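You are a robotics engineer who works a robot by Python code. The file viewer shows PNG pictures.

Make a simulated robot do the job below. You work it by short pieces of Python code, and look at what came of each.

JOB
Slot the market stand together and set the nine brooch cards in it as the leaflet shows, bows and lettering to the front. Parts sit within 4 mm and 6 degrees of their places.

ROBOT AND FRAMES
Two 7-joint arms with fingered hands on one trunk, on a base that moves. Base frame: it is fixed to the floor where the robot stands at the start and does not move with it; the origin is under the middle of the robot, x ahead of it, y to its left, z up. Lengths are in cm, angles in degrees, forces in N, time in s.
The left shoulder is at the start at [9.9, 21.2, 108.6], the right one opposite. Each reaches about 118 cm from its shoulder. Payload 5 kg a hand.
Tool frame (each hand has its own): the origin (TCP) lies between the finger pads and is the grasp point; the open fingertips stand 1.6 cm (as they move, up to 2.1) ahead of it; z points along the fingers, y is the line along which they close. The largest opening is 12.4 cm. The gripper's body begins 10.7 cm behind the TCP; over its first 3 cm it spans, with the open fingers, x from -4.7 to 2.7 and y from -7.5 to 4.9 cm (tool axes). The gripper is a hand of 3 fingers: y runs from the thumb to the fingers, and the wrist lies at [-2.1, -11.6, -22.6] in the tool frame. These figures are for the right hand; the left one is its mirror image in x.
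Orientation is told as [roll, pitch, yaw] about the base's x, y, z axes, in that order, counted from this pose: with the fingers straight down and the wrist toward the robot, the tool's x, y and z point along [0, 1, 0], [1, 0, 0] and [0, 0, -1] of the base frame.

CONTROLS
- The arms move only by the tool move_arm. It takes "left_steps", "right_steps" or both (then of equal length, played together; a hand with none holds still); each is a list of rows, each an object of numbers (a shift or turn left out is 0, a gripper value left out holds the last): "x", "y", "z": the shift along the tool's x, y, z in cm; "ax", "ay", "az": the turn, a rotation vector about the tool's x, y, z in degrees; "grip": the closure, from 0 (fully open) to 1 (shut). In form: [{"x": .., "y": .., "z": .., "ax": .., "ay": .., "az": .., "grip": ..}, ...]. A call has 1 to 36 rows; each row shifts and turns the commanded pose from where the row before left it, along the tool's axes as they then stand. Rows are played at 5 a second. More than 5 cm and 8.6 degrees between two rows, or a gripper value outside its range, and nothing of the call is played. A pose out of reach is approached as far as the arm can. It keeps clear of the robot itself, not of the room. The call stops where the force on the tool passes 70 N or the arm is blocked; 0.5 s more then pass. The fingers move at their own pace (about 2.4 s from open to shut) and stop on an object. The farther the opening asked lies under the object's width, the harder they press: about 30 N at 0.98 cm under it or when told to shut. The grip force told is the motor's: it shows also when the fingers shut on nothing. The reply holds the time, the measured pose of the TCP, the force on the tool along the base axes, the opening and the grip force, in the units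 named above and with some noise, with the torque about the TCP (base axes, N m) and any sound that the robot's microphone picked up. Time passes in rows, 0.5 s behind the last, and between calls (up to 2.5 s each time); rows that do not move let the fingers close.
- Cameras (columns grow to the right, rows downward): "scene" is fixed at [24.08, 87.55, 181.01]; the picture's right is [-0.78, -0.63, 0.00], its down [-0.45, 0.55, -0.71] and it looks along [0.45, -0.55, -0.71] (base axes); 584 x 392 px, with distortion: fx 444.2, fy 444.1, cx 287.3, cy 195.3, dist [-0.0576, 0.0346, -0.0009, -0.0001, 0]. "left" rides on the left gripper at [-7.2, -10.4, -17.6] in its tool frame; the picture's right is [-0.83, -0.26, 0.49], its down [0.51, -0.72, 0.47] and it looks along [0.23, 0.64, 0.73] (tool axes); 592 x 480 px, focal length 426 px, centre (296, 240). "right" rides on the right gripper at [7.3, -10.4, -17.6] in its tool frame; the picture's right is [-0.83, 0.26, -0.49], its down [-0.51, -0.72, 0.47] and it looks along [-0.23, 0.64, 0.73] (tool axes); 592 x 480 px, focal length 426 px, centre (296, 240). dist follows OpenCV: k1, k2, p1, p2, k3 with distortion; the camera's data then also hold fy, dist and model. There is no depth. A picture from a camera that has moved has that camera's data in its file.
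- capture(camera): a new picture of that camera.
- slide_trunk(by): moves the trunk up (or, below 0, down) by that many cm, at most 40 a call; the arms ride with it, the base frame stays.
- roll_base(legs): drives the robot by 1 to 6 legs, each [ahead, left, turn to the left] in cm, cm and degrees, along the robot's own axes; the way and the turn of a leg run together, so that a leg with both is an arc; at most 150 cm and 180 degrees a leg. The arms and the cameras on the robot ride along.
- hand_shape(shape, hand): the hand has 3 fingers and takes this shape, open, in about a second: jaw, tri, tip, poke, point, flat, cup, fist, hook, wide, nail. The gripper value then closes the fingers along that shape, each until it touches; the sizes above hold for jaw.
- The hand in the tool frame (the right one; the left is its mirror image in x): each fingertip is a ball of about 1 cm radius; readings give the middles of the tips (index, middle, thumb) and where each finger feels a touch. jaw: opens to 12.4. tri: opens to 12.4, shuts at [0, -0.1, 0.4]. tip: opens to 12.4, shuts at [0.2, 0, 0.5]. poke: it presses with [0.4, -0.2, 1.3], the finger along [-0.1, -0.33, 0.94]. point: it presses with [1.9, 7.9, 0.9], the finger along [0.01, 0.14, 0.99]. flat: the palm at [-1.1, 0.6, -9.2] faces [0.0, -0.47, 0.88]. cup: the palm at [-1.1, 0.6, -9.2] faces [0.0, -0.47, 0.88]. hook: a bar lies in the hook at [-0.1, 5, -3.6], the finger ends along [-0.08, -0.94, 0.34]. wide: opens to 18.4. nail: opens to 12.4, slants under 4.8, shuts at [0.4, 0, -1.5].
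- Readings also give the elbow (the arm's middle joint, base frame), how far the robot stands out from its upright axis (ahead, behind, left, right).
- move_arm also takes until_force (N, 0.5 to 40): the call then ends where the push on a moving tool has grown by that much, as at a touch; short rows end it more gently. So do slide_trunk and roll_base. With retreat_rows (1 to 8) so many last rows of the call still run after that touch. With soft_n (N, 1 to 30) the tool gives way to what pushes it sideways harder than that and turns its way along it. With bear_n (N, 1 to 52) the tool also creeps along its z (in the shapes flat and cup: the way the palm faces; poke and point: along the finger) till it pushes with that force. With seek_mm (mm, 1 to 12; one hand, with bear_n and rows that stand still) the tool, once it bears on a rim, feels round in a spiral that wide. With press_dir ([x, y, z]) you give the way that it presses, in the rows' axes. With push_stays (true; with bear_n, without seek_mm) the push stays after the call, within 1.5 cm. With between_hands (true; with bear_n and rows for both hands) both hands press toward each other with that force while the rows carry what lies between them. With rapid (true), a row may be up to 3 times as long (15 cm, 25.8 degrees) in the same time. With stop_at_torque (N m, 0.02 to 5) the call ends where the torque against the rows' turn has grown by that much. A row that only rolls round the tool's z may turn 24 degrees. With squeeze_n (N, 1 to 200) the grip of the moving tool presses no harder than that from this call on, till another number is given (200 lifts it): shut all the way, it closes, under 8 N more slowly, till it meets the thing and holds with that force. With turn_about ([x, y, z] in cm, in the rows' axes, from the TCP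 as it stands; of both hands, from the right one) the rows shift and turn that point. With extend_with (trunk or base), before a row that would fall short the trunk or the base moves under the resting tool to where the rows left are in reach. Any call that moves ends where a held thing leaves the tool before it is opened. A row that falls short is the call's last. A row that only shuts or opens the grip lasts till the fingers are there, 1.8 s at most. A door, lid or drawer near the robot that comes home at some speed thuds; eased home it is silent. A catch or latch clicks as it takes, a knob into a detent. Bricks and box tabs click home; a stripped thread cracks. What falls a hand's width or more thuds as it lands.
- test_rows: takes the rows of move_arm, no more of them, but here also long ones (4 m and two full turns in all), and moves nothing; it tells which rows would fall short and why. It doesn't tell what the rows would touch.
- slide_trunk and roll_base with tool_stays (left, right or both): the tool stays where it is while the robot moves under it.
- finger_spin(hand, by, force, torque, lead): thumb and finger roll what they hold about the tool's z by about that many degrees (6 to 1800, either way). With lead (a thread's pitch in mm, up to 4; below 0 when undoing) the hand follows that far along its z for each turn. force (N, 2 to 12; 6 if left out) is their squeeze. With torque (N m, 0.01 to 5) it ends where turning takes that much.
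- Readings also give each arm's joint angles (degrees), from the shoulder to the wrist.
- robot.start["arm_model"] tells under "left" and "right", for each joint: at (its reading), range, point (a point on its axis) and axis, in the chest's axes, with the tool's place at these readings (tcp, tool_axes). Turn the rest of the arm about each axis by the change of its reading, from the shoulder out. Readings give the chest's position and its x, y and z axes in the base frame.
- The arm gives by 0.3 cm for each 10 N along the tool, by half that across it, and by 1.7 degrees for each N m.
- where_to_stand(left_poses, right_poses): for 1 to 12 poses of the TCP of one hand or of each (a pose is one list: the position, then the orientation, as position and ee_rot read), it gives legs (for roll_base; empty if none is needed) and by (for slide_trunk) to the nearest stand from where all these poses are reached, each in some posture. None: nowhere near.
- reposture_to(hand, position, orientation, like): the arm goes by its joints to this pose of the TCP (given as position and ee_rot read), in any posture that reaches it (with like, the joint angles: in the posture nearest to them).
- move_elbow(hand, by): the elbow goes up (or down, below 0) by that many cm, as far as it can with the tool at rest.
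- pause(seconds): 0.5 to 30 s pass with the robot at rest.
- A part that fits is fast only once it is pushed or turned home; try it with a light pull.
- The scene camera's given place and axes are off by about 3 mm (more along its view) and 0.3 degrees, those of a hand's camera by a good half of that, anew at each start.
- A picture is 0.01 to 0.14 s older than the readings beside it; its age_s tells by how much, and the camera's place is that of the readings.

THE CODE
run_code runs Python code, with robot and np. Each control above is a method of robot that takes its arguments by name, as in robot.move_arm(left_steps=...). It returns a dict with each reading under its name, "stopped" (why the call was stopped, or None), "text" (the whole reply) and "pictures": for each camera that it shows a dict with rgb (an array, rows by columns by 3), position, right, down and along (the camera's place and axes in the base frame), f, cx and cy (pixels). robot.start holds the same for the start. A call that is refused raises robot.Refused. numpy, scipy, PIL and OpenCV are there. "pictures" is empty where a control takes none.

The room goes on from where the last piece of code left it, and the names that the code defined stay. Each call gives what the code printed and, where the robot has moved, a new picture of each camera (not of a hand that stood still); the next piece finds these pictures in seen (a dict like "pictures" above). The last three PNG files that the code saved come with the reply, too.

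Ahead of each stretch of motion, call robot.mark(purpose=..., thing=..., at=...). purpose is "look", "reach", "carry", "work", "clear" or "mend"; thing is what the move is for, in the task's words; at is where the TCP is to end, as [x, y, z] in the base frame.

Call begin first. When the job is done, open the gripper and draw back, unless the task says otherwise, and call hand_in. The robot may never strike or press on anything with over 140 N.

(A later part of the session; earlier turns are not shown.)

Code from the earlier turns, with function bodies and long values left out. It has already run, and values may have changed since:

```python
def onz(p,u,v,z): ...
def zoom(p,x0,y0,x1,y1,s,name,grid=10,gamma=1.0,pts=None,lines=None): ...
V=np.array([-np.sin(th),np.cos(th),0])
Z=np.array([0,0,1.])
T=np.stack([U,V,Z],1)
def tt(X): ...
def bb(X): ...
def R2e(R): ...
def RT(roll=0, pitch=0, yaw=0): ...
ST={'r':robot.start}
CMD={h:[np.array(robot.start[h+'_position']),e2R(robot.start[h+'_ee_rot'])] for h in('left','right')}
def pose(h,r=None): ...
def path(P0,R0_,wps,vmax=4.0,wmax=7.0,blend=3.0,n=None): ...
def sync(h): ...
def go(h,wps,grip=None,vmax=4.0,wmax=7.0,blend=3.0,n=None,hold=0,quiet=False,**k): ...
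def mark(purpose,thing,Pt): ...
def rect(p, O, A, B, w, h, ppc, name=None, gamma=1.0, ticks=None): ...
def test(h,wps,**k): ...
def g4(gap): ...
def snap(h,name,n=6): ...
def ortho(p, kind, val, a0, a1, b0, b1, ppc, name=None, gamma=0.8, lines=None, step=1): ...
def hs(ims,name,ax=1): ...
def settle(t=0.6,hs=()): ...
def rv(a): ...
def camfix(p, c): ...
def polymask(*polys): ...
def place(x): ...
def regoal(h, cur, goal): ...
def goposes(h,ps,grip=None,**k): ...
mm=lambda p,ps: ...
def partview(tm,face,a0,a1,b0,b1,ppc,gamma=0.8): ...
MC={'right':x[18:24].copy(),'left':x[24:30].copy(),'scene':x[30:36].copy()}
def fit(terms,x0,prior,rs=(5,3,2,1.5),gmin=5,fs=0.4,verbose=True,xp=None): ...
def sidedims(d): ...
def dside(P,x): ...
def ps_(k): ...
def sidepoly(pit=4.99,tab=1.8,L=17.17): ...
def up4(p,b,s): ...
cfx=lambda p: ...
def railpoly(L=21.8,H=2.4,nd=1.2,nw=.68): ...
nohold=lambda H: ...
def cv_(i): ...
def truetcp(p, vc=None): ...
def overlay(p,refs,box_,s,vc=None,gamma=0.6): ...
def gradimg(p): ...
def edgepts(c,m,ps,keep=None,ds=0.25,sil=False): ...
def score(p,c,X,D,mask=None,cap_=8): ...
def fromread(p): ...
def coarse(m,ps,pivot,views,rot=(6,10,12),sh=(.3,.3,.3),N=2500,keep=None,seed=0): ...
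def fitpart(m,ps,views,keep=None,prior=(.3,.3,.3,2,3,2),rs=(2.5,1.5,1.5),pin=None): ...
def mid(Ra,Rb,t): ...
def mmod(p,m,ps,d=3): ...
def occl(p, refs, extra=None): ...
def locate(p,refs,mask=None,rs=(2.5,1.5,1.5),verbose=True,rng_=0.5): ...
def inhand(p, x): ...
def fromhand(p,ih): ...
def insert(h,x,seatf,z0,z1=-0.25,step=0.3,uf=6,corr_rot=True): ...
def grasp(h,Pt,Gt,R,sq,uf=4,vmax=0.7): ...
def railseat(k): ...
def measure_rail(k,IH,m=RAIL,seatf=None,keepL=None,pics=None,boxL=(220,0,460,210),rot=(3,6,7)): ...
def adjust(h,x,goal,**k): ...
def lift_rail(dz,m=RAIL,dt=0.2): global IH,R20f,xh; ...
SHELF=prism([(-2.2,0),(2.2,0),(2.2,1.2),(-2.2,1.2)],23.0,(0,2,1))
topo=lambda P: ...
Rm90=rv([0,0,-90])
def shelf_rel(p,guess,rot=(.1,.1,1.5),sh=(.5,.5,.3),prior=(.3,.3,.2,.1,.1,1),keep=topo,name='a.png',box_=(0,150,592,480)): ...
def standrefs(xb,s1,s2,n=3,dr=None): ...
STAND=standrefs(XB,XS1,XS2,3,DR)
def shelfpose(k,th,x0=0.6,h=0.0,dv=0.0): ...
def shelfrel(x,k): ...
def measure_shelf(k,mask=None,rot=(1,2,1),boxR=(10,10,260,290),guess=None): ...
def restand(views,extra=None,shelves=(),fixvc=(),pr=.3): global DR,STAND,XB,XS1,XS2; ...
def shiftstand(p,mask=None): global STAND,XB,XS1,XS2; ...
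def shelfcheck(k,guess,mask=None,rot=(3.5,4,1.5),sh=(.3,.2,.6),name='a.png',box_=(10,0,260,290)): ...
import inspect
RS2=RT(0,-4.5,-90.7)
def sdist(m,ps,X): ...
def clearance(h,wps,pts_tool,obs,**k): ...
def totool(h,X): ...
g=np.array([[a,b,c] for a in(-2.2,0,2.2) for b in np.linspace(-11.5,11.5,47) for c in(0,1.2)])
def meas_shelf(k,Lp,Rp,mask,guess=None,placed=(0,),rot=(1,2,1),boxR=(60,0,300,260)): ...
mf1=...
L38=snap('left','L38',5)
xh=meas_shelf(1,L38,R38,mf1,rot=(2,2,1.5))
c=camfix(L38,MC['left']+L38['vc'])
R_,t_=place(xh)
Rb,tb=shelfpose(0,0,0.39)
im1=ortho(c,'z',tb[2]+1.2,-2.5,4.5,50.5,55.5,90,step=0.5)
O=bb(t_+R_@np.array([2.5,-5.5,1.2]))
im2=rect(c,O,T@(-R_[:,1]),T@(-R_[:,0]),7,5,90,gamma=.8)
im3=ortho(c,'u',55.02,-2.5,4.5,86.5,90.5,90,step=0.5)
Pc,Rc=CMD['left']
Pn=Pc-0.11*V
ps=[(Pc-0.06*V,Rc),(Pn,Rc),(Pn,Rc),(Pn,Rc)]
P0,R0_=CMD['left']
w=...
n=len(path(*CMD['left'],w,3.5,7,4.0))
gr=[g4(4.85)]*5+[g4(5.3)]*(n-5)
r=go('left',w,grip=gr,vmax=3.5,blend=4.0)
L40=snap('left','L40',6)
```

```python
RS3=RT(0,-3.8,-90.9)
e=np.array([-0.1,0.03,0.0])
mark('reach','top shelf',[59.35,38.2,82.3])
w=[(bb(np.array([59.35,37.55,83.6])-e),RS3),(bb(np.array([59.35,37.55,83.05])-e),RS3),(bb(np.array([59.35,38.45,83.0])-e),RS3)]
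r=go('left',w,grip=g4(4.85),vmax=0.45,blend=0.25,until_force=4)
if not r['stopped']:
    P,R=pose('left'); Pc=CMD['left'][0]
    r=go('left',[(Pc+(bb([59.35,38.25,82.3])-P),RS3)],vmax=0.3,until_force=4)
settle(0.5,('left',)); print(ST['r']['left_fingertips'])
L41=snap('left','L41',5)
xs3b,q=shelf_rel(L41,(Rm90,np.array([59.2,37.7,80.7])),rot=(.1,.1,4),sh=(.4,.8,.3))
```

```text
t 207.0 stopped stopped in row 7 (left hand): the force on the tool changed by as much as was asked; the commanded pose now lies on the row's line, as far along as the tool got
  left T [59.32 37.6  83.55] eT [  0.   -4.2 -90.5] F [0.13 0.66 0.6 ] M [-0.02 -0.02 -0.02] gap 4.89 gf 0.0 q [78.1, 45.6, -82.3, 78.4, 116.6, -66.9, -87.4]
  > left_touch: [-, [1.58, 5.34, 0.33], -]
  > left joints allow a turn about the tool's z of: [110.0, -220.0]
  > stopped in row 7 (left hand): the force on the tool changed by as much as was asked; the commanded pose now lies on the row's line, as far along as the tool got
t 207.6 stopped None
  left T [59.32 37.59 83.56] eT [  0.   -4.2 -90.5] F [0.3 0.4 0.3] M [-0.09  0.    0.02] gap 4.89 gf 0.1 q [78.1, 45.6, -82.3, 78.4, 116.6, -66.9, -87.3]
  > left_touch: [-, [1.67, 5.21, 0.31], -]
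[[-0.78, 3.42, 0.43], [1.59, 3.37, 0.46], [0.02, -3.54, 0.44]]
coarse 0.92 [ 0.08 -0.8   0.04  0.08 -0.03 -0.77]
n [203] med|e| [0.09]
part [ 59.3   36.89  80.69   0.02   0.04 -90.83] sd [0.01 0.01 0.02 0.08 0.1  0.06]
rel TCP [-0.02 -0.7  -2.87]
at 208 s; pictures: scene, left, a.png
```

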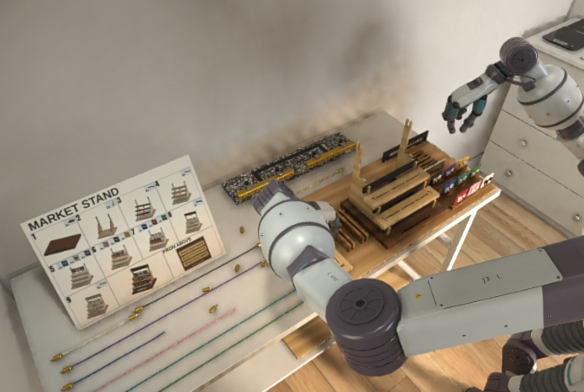

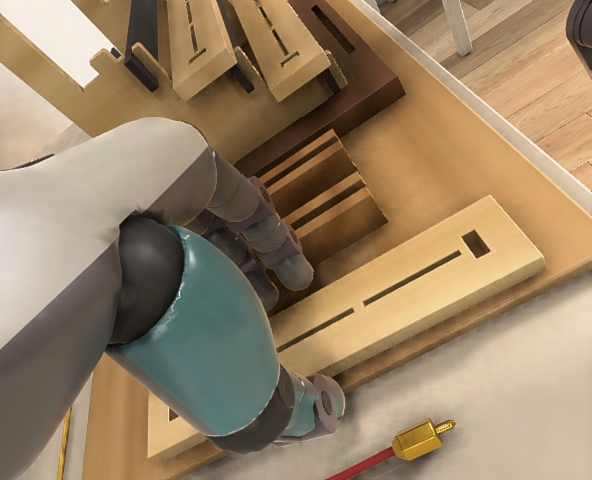

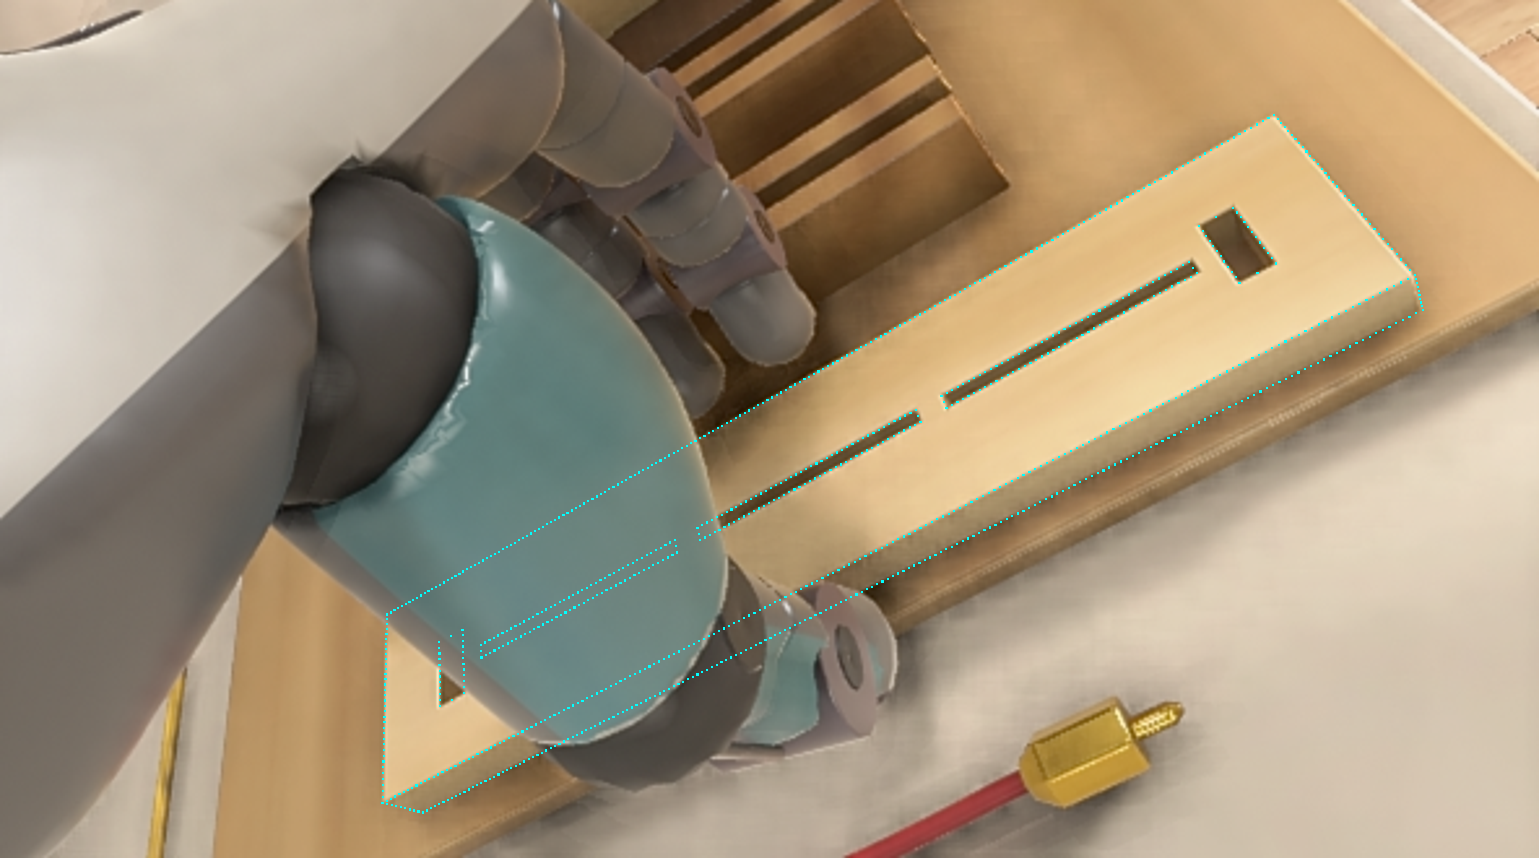

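```python
sync('left'); P0,R0_=CMD['left']
mark('work','top shelf',tt(P0)+[0,2.1,-0.3])
ps=[(P0+V*0.3+Z*0.0,RS3),(P0+V*0.55-Z*0.1,RS3),(P0+V*0.6-Z*0.2,RS3),(P0+V*0.6-Z*0.2,RS3)]+[(P0+V*(0.6+0.25*i)-Z*0.2,RS3) for i in range(1,7)]
r=goposes('left',ps,bear_n=2.5)
settle(0.5,('left',)); print(ST['r']['left_fingertips'])
L42=snap('left','L42',5)
xs3b,q=shelf_rel(L42,(Rm90,np.array([59.25,37.8,80.7])),rot=(.1,.1,6),sh=(.4,1.0,.3))
```

```text
t 210.0 stopped None
  left T [59.17 39.56 83.17] eT [  0.   -3.5 -91. ] F [-0.15 -1.7   2.4 ] M [-0.08 -0.01  0.  ] gap 4.9 gf 0.1 q [77.8, 45.7, -81.7, 76.1, 116.6, -68.7, -89.5]
  > left_touch: [[-0.8, 3.1, 1.29], [1.47, 3.0, 1.29], -]
  > left joints allow a turn about the tool's z of: [110.0, -60.0]
t 210.5 stopped None
  left T [59.15 39.57 83.18] eT [ -0.1  -3.7 -91. ] F [-0.71 -0.82  2.8 ] M [-0.11  0.02 -0.03] gap 4.73 gf 0.0 q [77.8, 45.7, -81.7, 76.1, 116.6, -68.7, -89.5]
  > left_touch: [[-0.87, 3.08, 1.3], [1.49, 2.99, 1.28], -]
[[-0.84, 3.38, 0.59], [1.6, 3.29, 0.5], [0.02, -3.54, 0.44]]
coarse 0.93 [-0.34  0.47 -0.04 -0.06  0.08  2.13]
n [199] med|e| [0.08]
part [ 58.93  38.32  80.71  -0.12   0.01 -87.83] sd [0.01 0.01 0.02 0.08 0.1  0.07]
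rel TCP [-0.21 -1.25 -2.47]
at 211 s; pictures: scene, left, a.png
```

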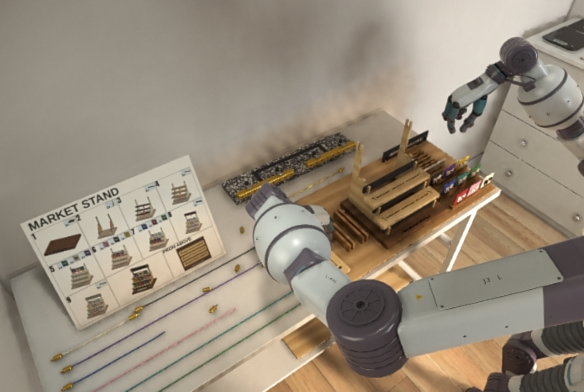

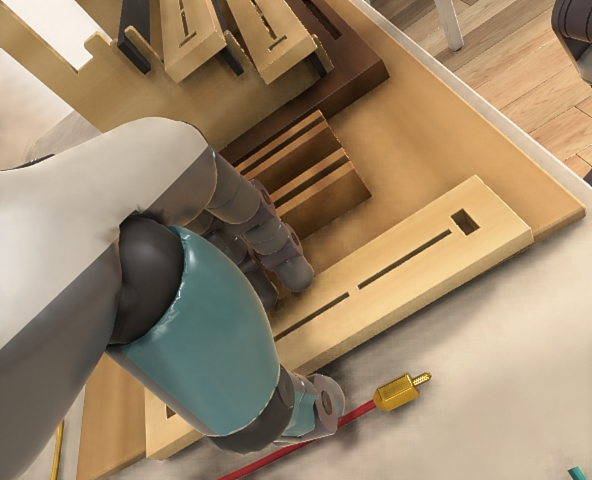

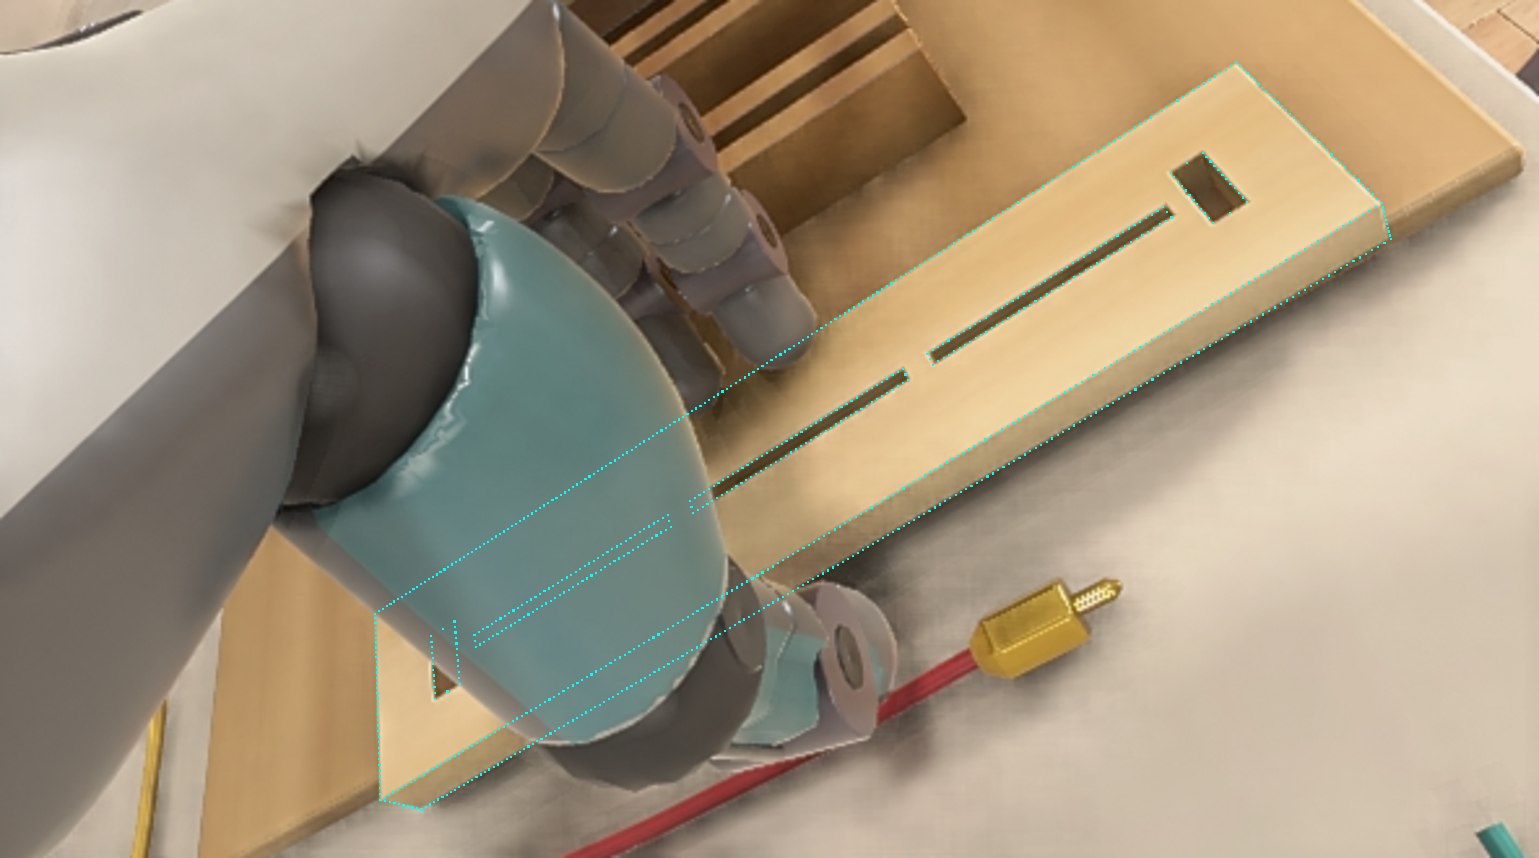

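```python
print('cord',tt(onz(fromread(L42),375,402,80.7)),tt(onz(fromread(L42),250,465,80.7)))
sync('left'); RS3=RT(0,-3.8,-88.2)
mark('reach','top shelf',[59.07,38.65,82.3])
w=[(bb([59.1,39.3,83.42]),mid(CMD['left'][1],RS3,0.3)),(bb([59.07,38.6,83.25]),RS3),(bb([59.07,38.62,82.3]),RS3)]
r=go('left',w,vmax=0.4,wmax=2,blend=0.3,until_force=5)
settle(0.5,('left',)); print(ST['r']['left_fingertips'])
```

```text
cord [57.33 43.49 80.7 ] [64.56 43.5  80.7 ]
t 212.5 stopped None
  left T [59.08 38.61 82.3 ] eT [ -0.1  -3.7 -88.3] F [-0.67 -0.19  0.6 ] M [-0.02  0.02  0.  ] gap 4.92 gf 0.1 q [76.7, 45.9, -81.4, 77.5, 115.6, -65.8, -86.7]
  > left_touch: [[-1.43, 3.51, 1.61], -, -]
  > left joints allow a turn about the tool's z of: [110.0, -50.0]
   err T [ 0.01 -0.01  0.  ] [ 0.1   0.1  -0.11]
t 213.1 stopped None
  left T [59.04 38.59 82.42] eT [ -0.1  -3.8 -88.3] F [-0.74  0.42  2.  ] M [-0.12  0.04 -0.05] gap 4.75 gf 0.1 q [76.7, 46.0, -81.3, 77.5, 115.7, -65.9, -86.7]
  > left_touch: [[-1.19, 3.54, 1.8], -, -]
[[-0.7, 3.36, 0.55], [1.57, 3.32, 0.46], [0.02, -3.54, 0.44]]
at 213 s; pictures: scene, left
```

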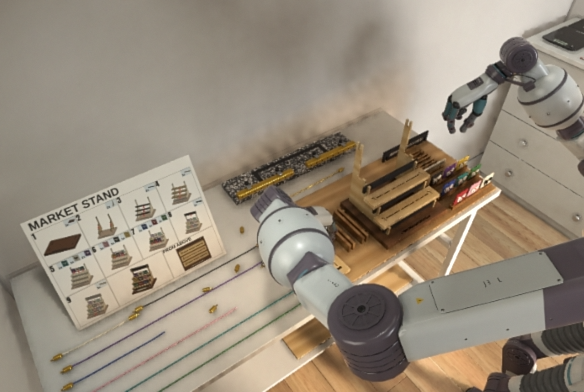

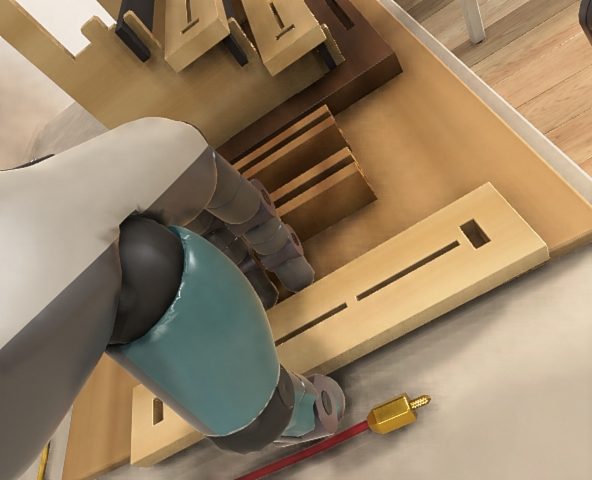

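```python
r=robot.move_arm(left_steps=[{'grip':1.0}],squeeze_n=14); r=settle(0.5,('left',)); print(r['left_fingertips'])
L43=snap('left','L43',5)
xs3c,q=shelf_rel(L43,(Rm90,np.array([58.95,38.3,80.7])),rot=(3,.1,3),sh=(.4,.5,.2),prior=(.3,.3,.2,2,.3,1))
xsh3=xs3c.copy(); xsh3[:3]+=[-0.06,0.26,0.28]
sync('left')
Ph,Rh=regoal('left',place(xsh3),shelfpose(2,0,0.3,2.0)); print(tt(Ph),R2e(T.T@Rh))
Pz,Rz_=regoal('left',place(xsh3),shelfpose(2,0,0.39,0)); print(tt(Pz))
Rs,ts=place(xsh3); pt=totool('left',g@Rs.T+ts)
OBS=[(m,ps) for m,ps,k in STAND[1:]]+[(SHELF,shelfpose(j,0,0.39)) for j in(0,1)]
w=[(bb([59,38.5,86]),RS3),(bb([56.5,37,94]),RT(0,-4,-78)),(bb([53,31,98.5]),RT(0,-4,-28)),(bb([55,19,99]),RT(0,-4,-3)),(bb([60.5,10.5,98.3]),Rh),(Ph,Rh)]
print(clearance('left',w,pt,OBS,vmax=3.0,wmax=6,blend=4))
test('left',w,vmax=3.0,wmax=6,blend=4)
```

```text
t 215.2 stopped None
  left T [59.17 38.5  82.3 ] eT [ -0.1  -3.9 -88.1] F [ 1.07 -0.84  2.5 ] M [-0.13  0.04  0.04] gap 3.84 gf 13.5 q [76.6, 45.9, -81.3, 77.4, 115.9, -65.8, -86.7]
  > left_touch: [[-0.98, 2.44, 0.73], [1.49, 2.15, 0.47], [0.0, -2.21, 0.43]]
[[-0.89, 2.92, 0.48], [1.42, 2.97, 0.38], [0.06, -2.99, 0.3]]
coarse 0.94 [ 0.08 -0.02  0.08  0.06 -0.03  1.66]
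n [213] med|e| [0.08]
part [ 59.04  38.24  80.72  -0.03  -0.16 -88.36] sd [0.01 0.02 0.02 0.14 0.23 0.1 ]
rel TCP [-0.13 -0.26 -1.58]
[62.5  10.24 97.07] [-0.29 -3.86  0.15]
[62.59 10.24 95.07]
[14.7 14.5 13.8 13.  12.4 11.6 10.7 10.1  9.4  8.7  8.   7.5  7.1  6.8  6.5  5.9  5.1  4.4  3.8  2.7  2.   1.2  0.4]
23 every row is in reach
at 216 s; pictures: scene, left, a.png
```

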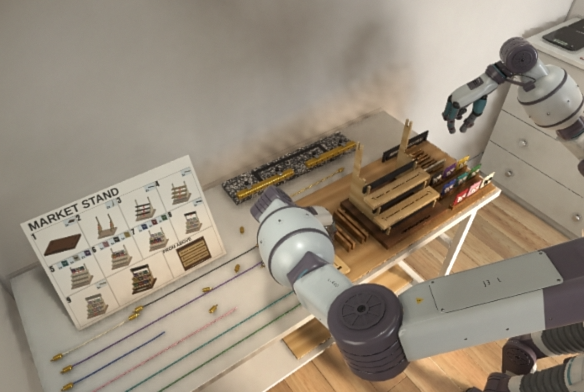

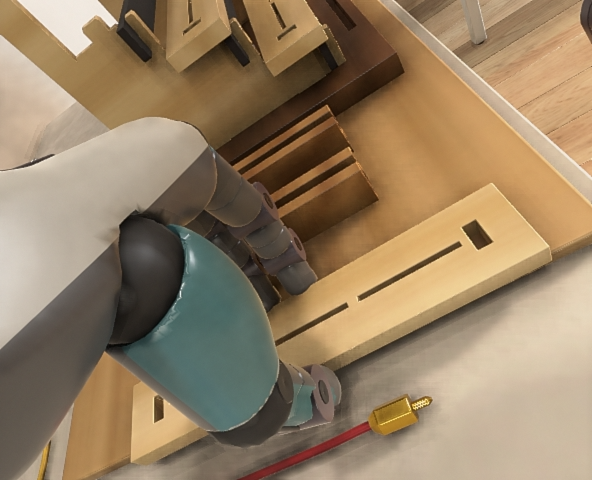

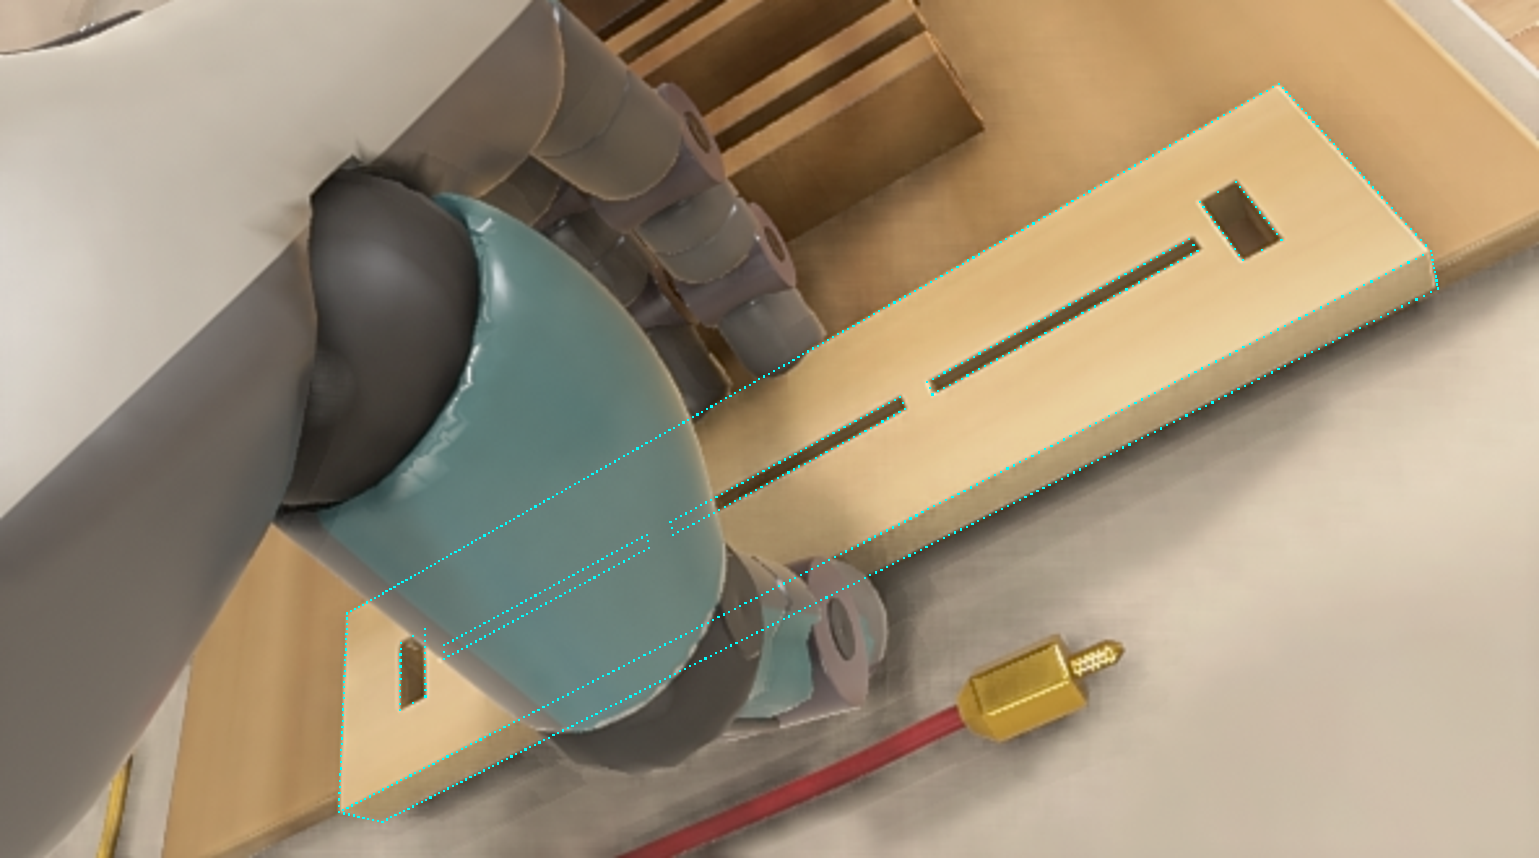

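```python
L43f=fromread(L43); L43f['vc']=np.zeros(6); IH=inhand(L43f,xs3c)
Ph,Rh=regoal('left',place(xsh3),shelfpose(2,0,0.0,2.0))
w[-1]=(Ph,Rh); w[-2]=(bb([60.0,10.5,98.3]),Rh)
mark('carry','top shelf',tt(Pz))
r=go('left',w,vmax=3.0,wmax=6.0,blend=4)
settle(0.6,('left',)); print(ST['r']['left_fingertips'])
L44=snap('left','L44',5); R44=snap('right','R44',5)
hs([up4(L44,(0,0,592,480),1.6),up4(R44,(0,0,400,480),1.6)],'a.png')
```

```text
t 221.0 stopped None
  left T [62.19 10.2  96.95] eT [ 0.1 -4.  -0. ] F [-0.12  0.07 -1.2 ] M [-0.   -0.02 -0.01] gap 3.78 gf 14.1 q [80.9, 30.3, -82.9, 116.9, 30.2, -79.7, 70.7]
  > left_touch: [[-0.91, 2.12, 0.65], [1.45, 2.03, 0.47], [-0.08, -2.19, 0.42]]
  > left joints allow a turn about the tool's z of: [230.0, -100.0]
   err T [-0.01 -0.04 -0.12] [ 0.39 -0.14 -0.12]
t 221.6 stopped None
  left T [62.21 10.2  96.94] eT [ 0.2 -4.  -0.3] F [-0.5   0.69 -0.9 ] M [0.02 0.02 0.02] gap 3.78 gf 13.5 q [80.9, 30.3, -82.9, 116.8, 30.1, -79.6, 70.7]
  > left_touch: [[-0.91, 2.2, 0.54], [1.59, 2.12, 0.63], [-0.12, -2.12, 0.44]]
[[-0.89, 2.92, 0.48], [1.57, 2.91, 0.44], [-0.11, -3.03, 0.41]]
at 222 s; pictures: scene, left, a.png
```

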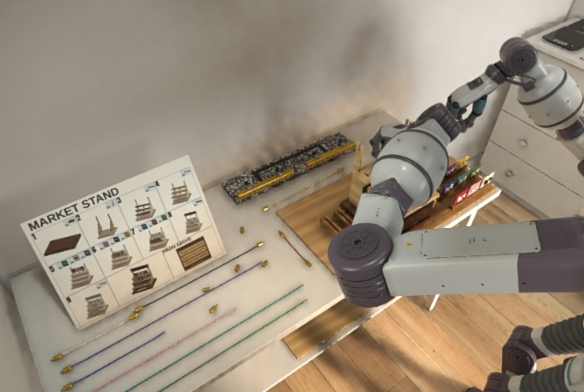

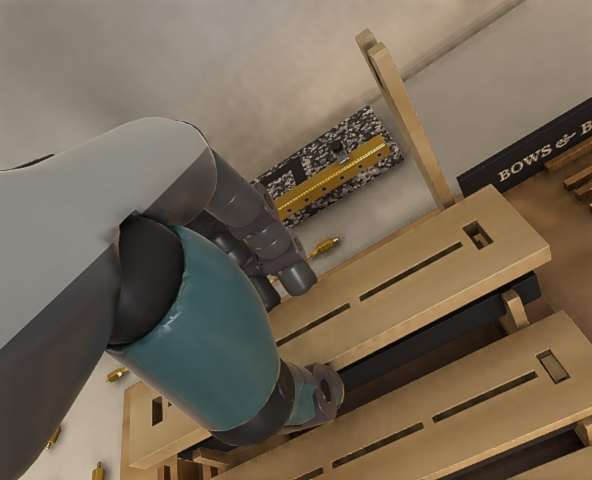

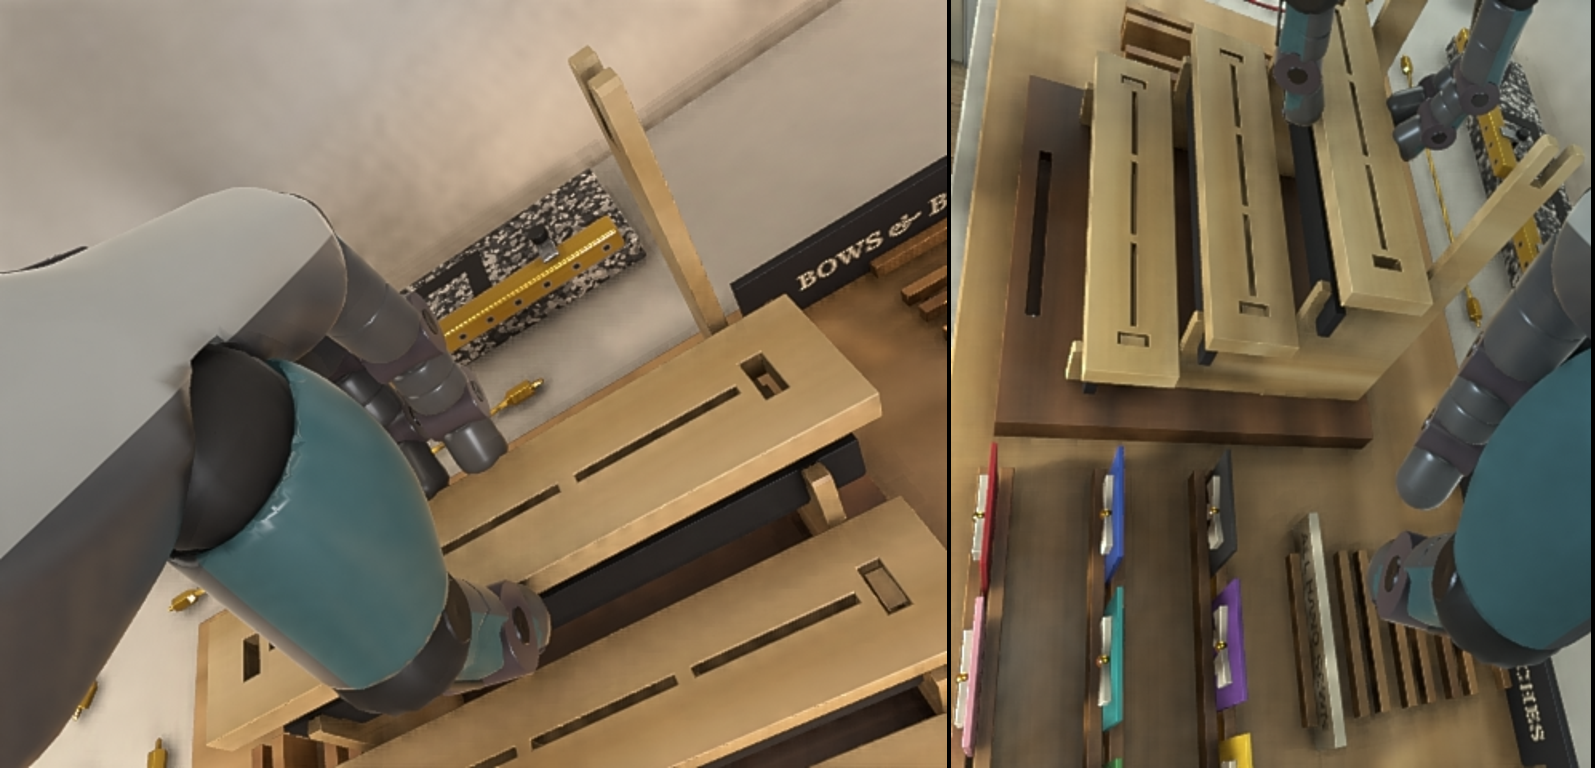

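```python
mf2=polymask([(198,0),(246,0),(238,85),(202,85)],[(268,50),(320,0),(370,0),(340,90),(280,106)])
xh=meas_shelf(2,L44,R44,mf2,placed=(0,1),rot=(3,2,1.5),boxR=(120,0,360,260))
```

```text
n [4, 156, 9, 0, 23, 66, 14, 220] med|e| [0.3, 0.39, 0.21, None, 0.49, 0.69, 0.98, 0.25]
score 0.72 vc [-0. -0.  0.  0.  0.  0.] true [62.04 10.11 96.97] [ 0.01 -3.89 -0.02] true-reading [-0.17 -0.09  0.03]
coarse 0.86 [-0.05 -0.01  0.02  1.18  1.41  1.06]
n [280, 297] med|e| [0.34, 0.36]
part [62.25  9.96 95.38  1.29  1.17  0.78] sd [0.01 0.01 0.01 0.07 0.23 0.05]
foot R [ 0.2  -9.62  1.43] foot L [-0.09  9.37  1.9 ] tilt -1.2
at 222 s; pictures: a.png
```

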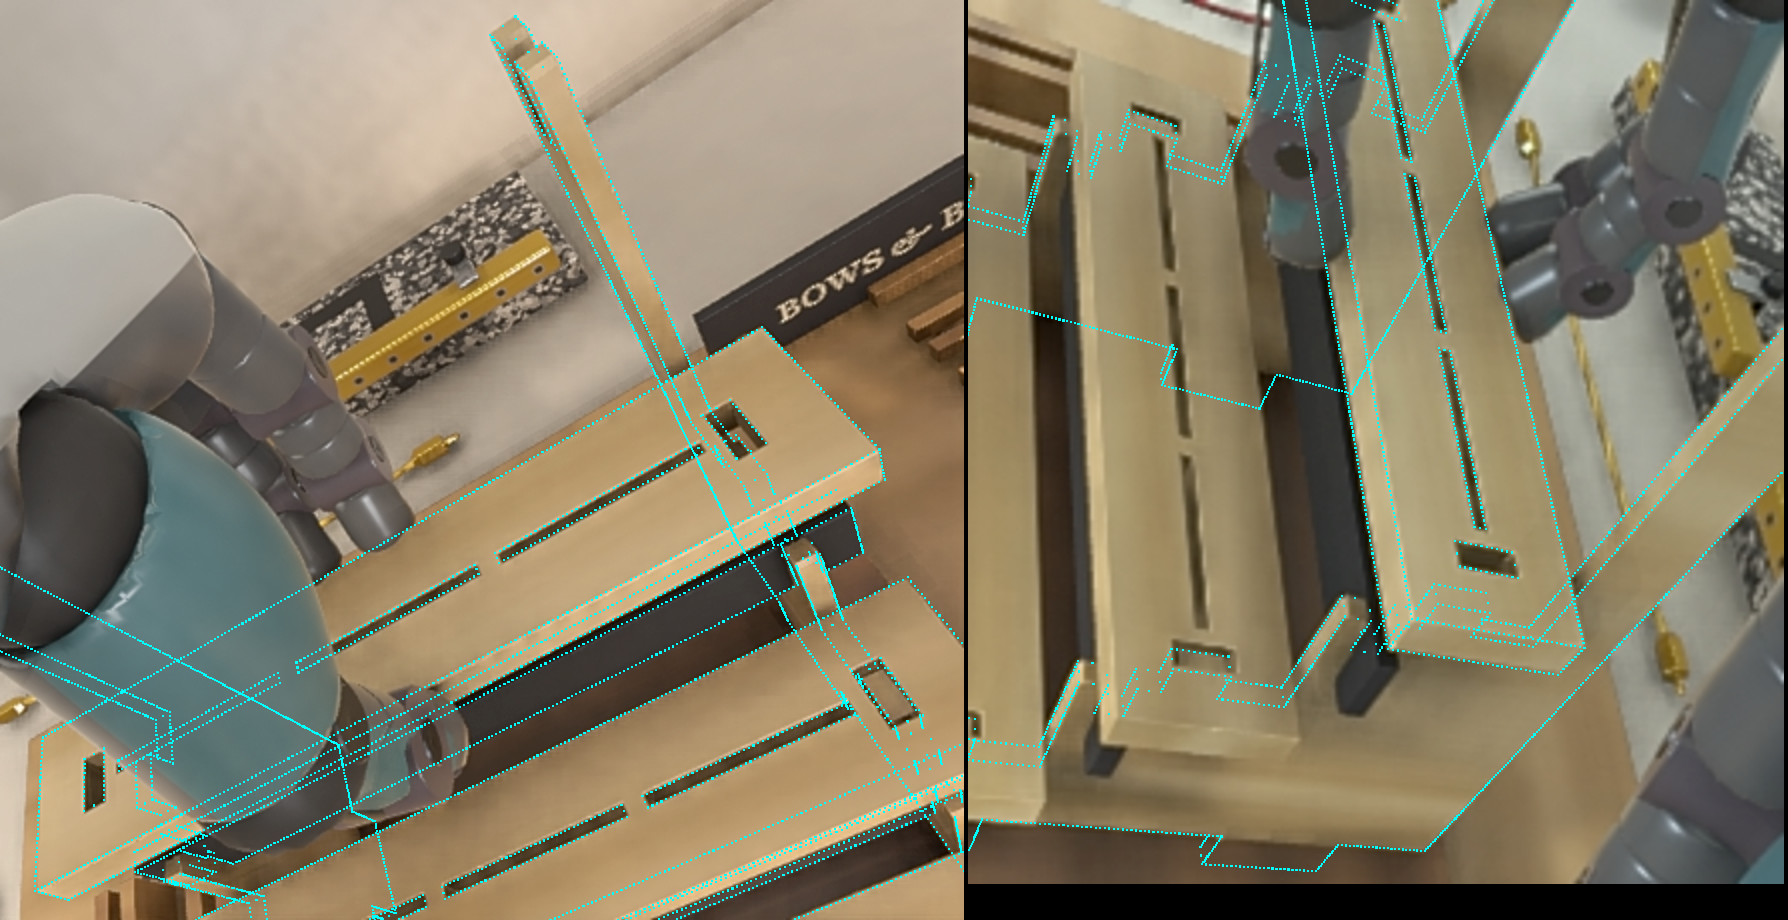

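```python
src=inspect.getsource(locate).replace("p['vc']=np.array([*best[1:],0,0,0]);","p['vc']=np.array([*best[1:],0,0,0])+0.02;")
exec(src)
xh=meas_shelf(2,L44,R44,mf2,placed=(0,1),rot=(3,2,1.5),boxR=(120,0,360,260))
```

```text
n [4, 151, 3, 0, 5, 63, 15, 234] med|e| [0.34, 0.14, 1.73, None, 1.5, 0.28, 0.3, 0.21]
score 0.72 vc [-0.09 -0.06 -0.28  0.04 -0.09  0.01] true [61.93 10.11 97.26] [ 0.07 -3.96  0.  ] true-reading [-0.28 -0.08  0.32]
coarse 0.86 [ 0.04 -0.04 -0.11  1.56  0.55  1.26]
n [280, 295] med|e| [0.23, 0.21]
part [62.16  9.93 95.57  2.11  1.67  1.26] sd [0.01 0.01 0.01 0.07 0.26 0.05]
foot R [ 0.19 -9.66  1.5 ] foot L [-0.26  9.32  2.24] tilt -1.7
at 222 s; pictures: a.png
```

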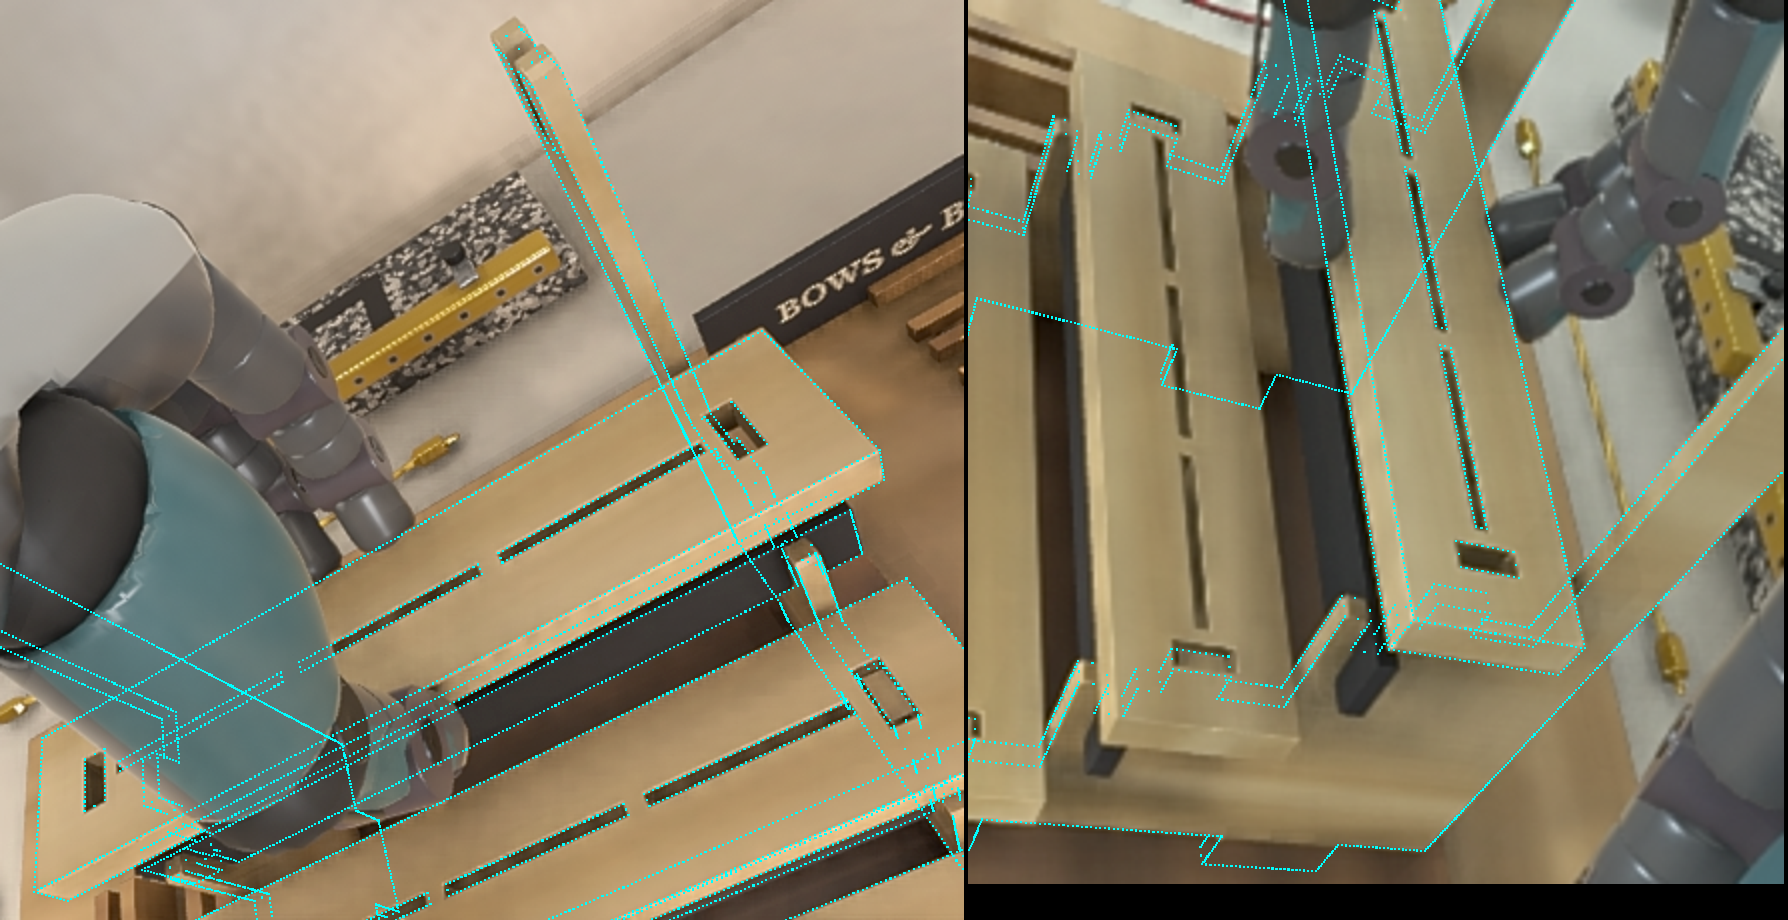

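```python
IH=inhand(L44,xh)
def nudge(h,x,goal,vmax=0.5,wmax=1.5,uf=4):
    P,R=pose(h); P1,R1_=regoal(h,place(x) if len(x)==6 else x,goal); Pc,Rc=CMD[h]
    r=go(h,[(Pc+(P1-P),R1_@R.T@Rc)],vmax=vmax,wmax=wmax,until_force=uf); settle(0.5); return r
r=nudge('left',xh,shelfpose(2,0,0.37,1.3,-0.01))
L45=snap('left','L45',5); R45=snap('right','R45',5)
mf2=polymask([(198,0),(248,0),(242,90),(202,90)],[(268,50),(320,0),(374,0),(344,95),(282,112)])
xh=meas_shelf(2,L45,R45,mf2,placed=(0,1),rot=(3,2,1.5),boxR=(120,0,360,260))
```

```text
t 223.0 stopped None
  left T [62.64 10.44 96.47] eT [-2.1 -5.8 -1. ] F [-0.05  0.19 -0.4 ] M [-0.02  0.03  0.02] gap 3.87 gf 13.9 q [79.5, 31.9, -82.5, 117.2, 28.3, -75.6, 70.7]
  > left_touch: [[-0.82, 2.22, 0.64], [1.45, 2.32, 0.55], [0.04, -2.2, 0.41]]
  > left joints allow a turn about the tool's z of: [230.0, -100.0]
   err T [ 0.07  0.04 -0.08] [ 0.4  -0.19  0.09]
n [3, 150, 9, 0, 20, 62, 10, 216] med|e| [0.12, 0.13, 1.48, None, 1.56, 0.27, 0.12, 0.19]
score 0.69 vc [-0.02 -0.11 -0.28  0.02 -0.09 -0.15] true [62.23 10.39 96.71] [-2.15 -5.8  -0.97] true-reading [-0.41 -0.04  0.24]
coarse 0.88 [ 0.05  0.04 -0.03 -0.09 -0.07 -0.99]
n [281, 293] med|e| [0.26, 0.18]
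part [62.5  10.19 95.07 -0.18  0.19 -0.94] sd [0.01 0.01 0.01 0.07 0.26 0.05]
foot R [ 0.16 -9.33  1.33] foot L [0.44 9.67 1.3 ] tilt -0.3
at 224 s; pictures: scene, left, a.png
```

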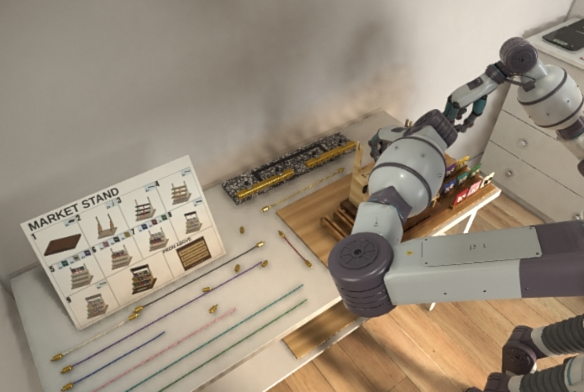

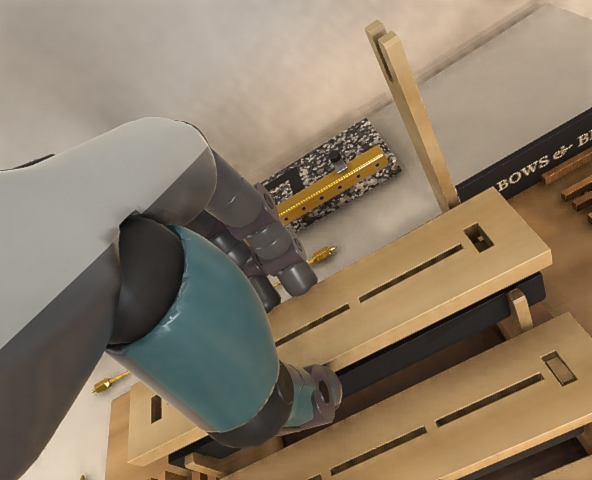

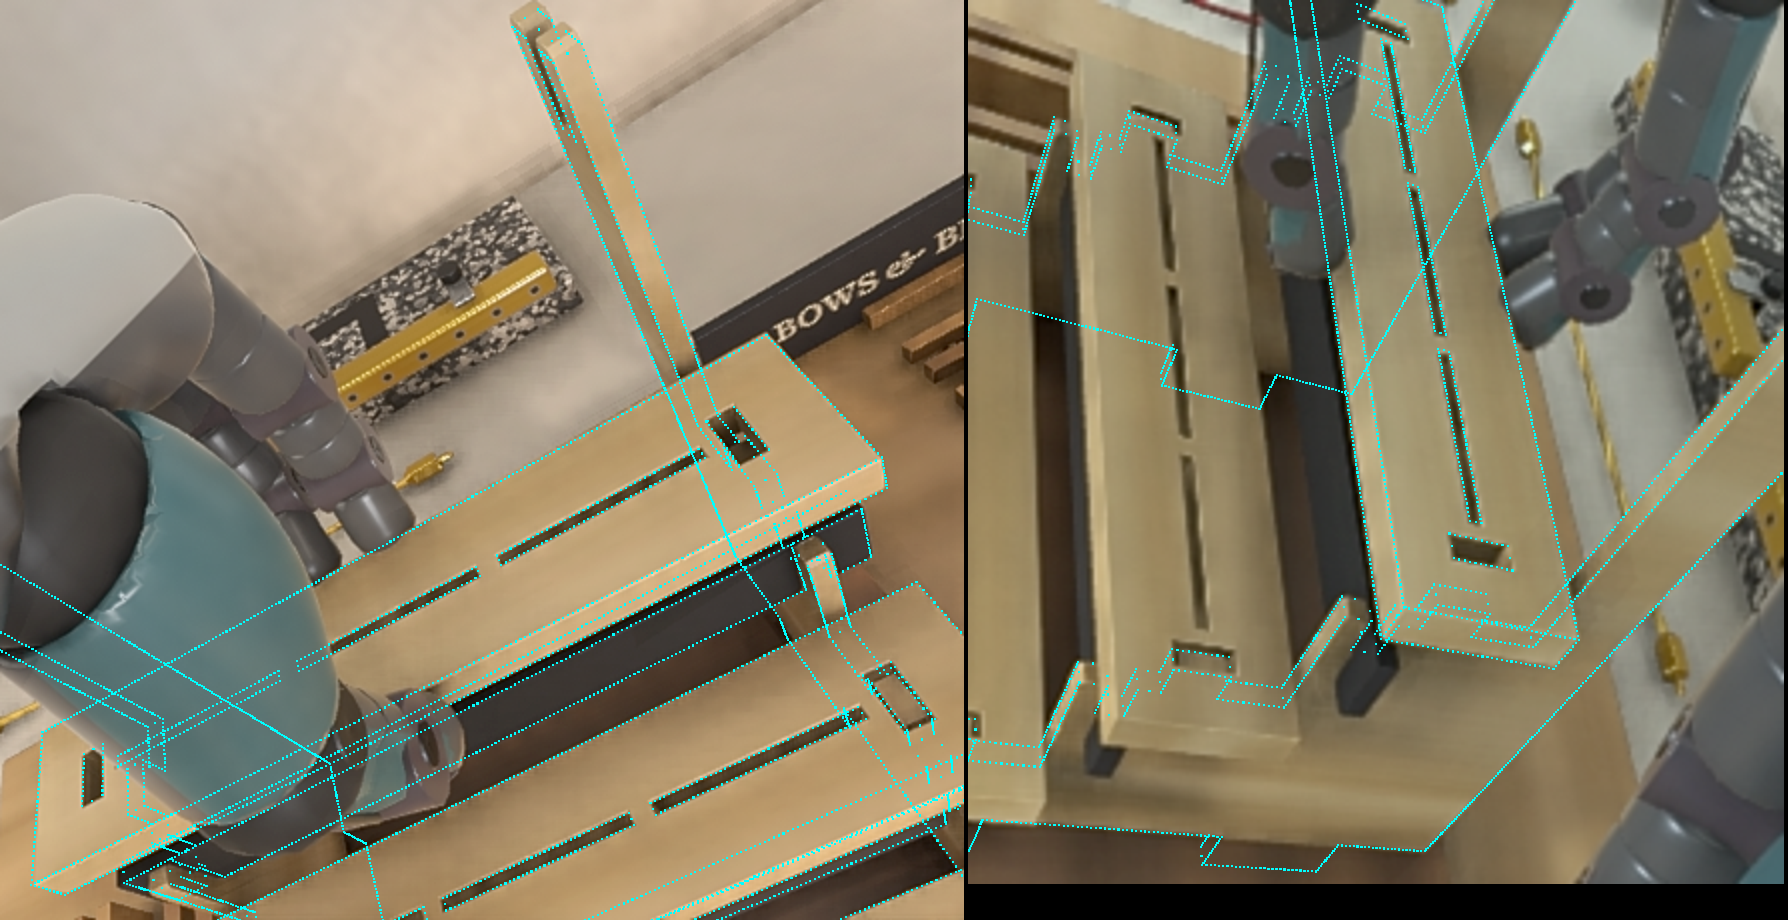

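```python
IH=inhand(L45,xh)
def lower(h,x,goalf,h0,h1,step=0.2,uf=4,pre=2):
    P,R=pose(h); Pc,Rc=CMD[h]; cur=place(x) if len(x)==6 else x
    Pa,Ra=regoal(h,cur,goalf(h0)); Pb,Rb=regoal(h,cur,goalf(h1)); Ps=regoal(h,cur,goalf(0))[0]
    Pa=Pa+Pc-P; Pb=Pb+Pc-P; Ra=Ra@R.T@Rc; n=int(np.ceil(abs(h0-h1)/step))
    ps=[(Pc+(Pa-Pc)*i/pre,mid(Rc,Ra,i/pre)) for i in range(1,pre+1)]+[(Pa+(Pb-Pa)*k/n,Ra) for k in range(1,n+1)]
    r=goposes(h,ps,until_force=uf); r=settle(0.5,(h,)); print('TCP - seated',tt(pose(h)[0]-Ps)); return r
r=lower('left',xh,lambda h:shelfpose(2,0,0.39,h,-0.02),1.25,-0.05)
L46=snap('left','L46',5); R46=snap('right','R46',5)
xh=meas_shelf(2,L46,R46,mf2,placed=(0,1),rot=(4,2,1.5),boxR=(120,0,360,260))
```

```text
t 226.2 stopped stopped in row 9 (left hand): the force on the tool changed by as much as was asked; the commanded pose now lies on the row's line, as far along as the tool got
  left T [62.71 10.33 95.2 ] eT [-2.1 -5.8 -0.4] F [ 1.63 -0.27  1.2 ] M [0.03 0.01 0.01] gap 3.92 gf 13.9 q [78.4, 31.5, -82.7, 116.4, 27.0, -75.4, 71.1]
  > left_touch: [[-0.89, 2.16, 0.63], [1.51, 2.21, 0.41], [0.03, -2.25, 0.43]]
  > left joints allow a turn about the tool's z of: [230.0, -100.0]
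  > stopped in row 9 (left hand): the force on the tool changed by as much as was asked; the commanded pose now lies on the row's line, as far along as the tool got
t 226.7 stopped None
  left T [62.71 10.33 95.2 ] eT [-2.1 -5.8 -0.4] F [-0.11  0.39  1.  ] M [-0.01  0.04  0.02] gap 3.92 gf 14.0 q [78.4, 31.5, -82.7, 116.4, 27.0, -75.4, 71.1]
  > left_touch: [[-0.84, 2.14, 0.62], [1.49, 2.2, 0.48], [-0.02, -2.18, 0.39]]
TCP - seated [-0.02  0.07  0.03]
n [1, 164, 4, 0, 21, 48, 10, 218] med|e| [0.5, 0.15, 1.66, None, 1.73, 0.17, 0.14, 0.22]
score 0.69 vc [ 0.07 -0.13 -0.31  0.03 -0.25  0.02] true [62.3  10.24 95.52] [-2.04 -5.79 -0.4 ] true-reading [-0.41 -0.1   0.32]
coarse 0.86 [ 0.03 -0.01 -0.    0.48  0.18  0.59]
n [281, 320] med|e| [0.26, 0.24]
part [62.57 10.05 93.87  0.36  0.97 -0.01] sd [0.01 0.01 0.01 0.08 0.24 0.06]
foot R [ 0.39 -9.5   0.07] foot L [0.36 9.5  0.22] tilt -1.1
at 227 s; pictures: scene, left, a.png
```

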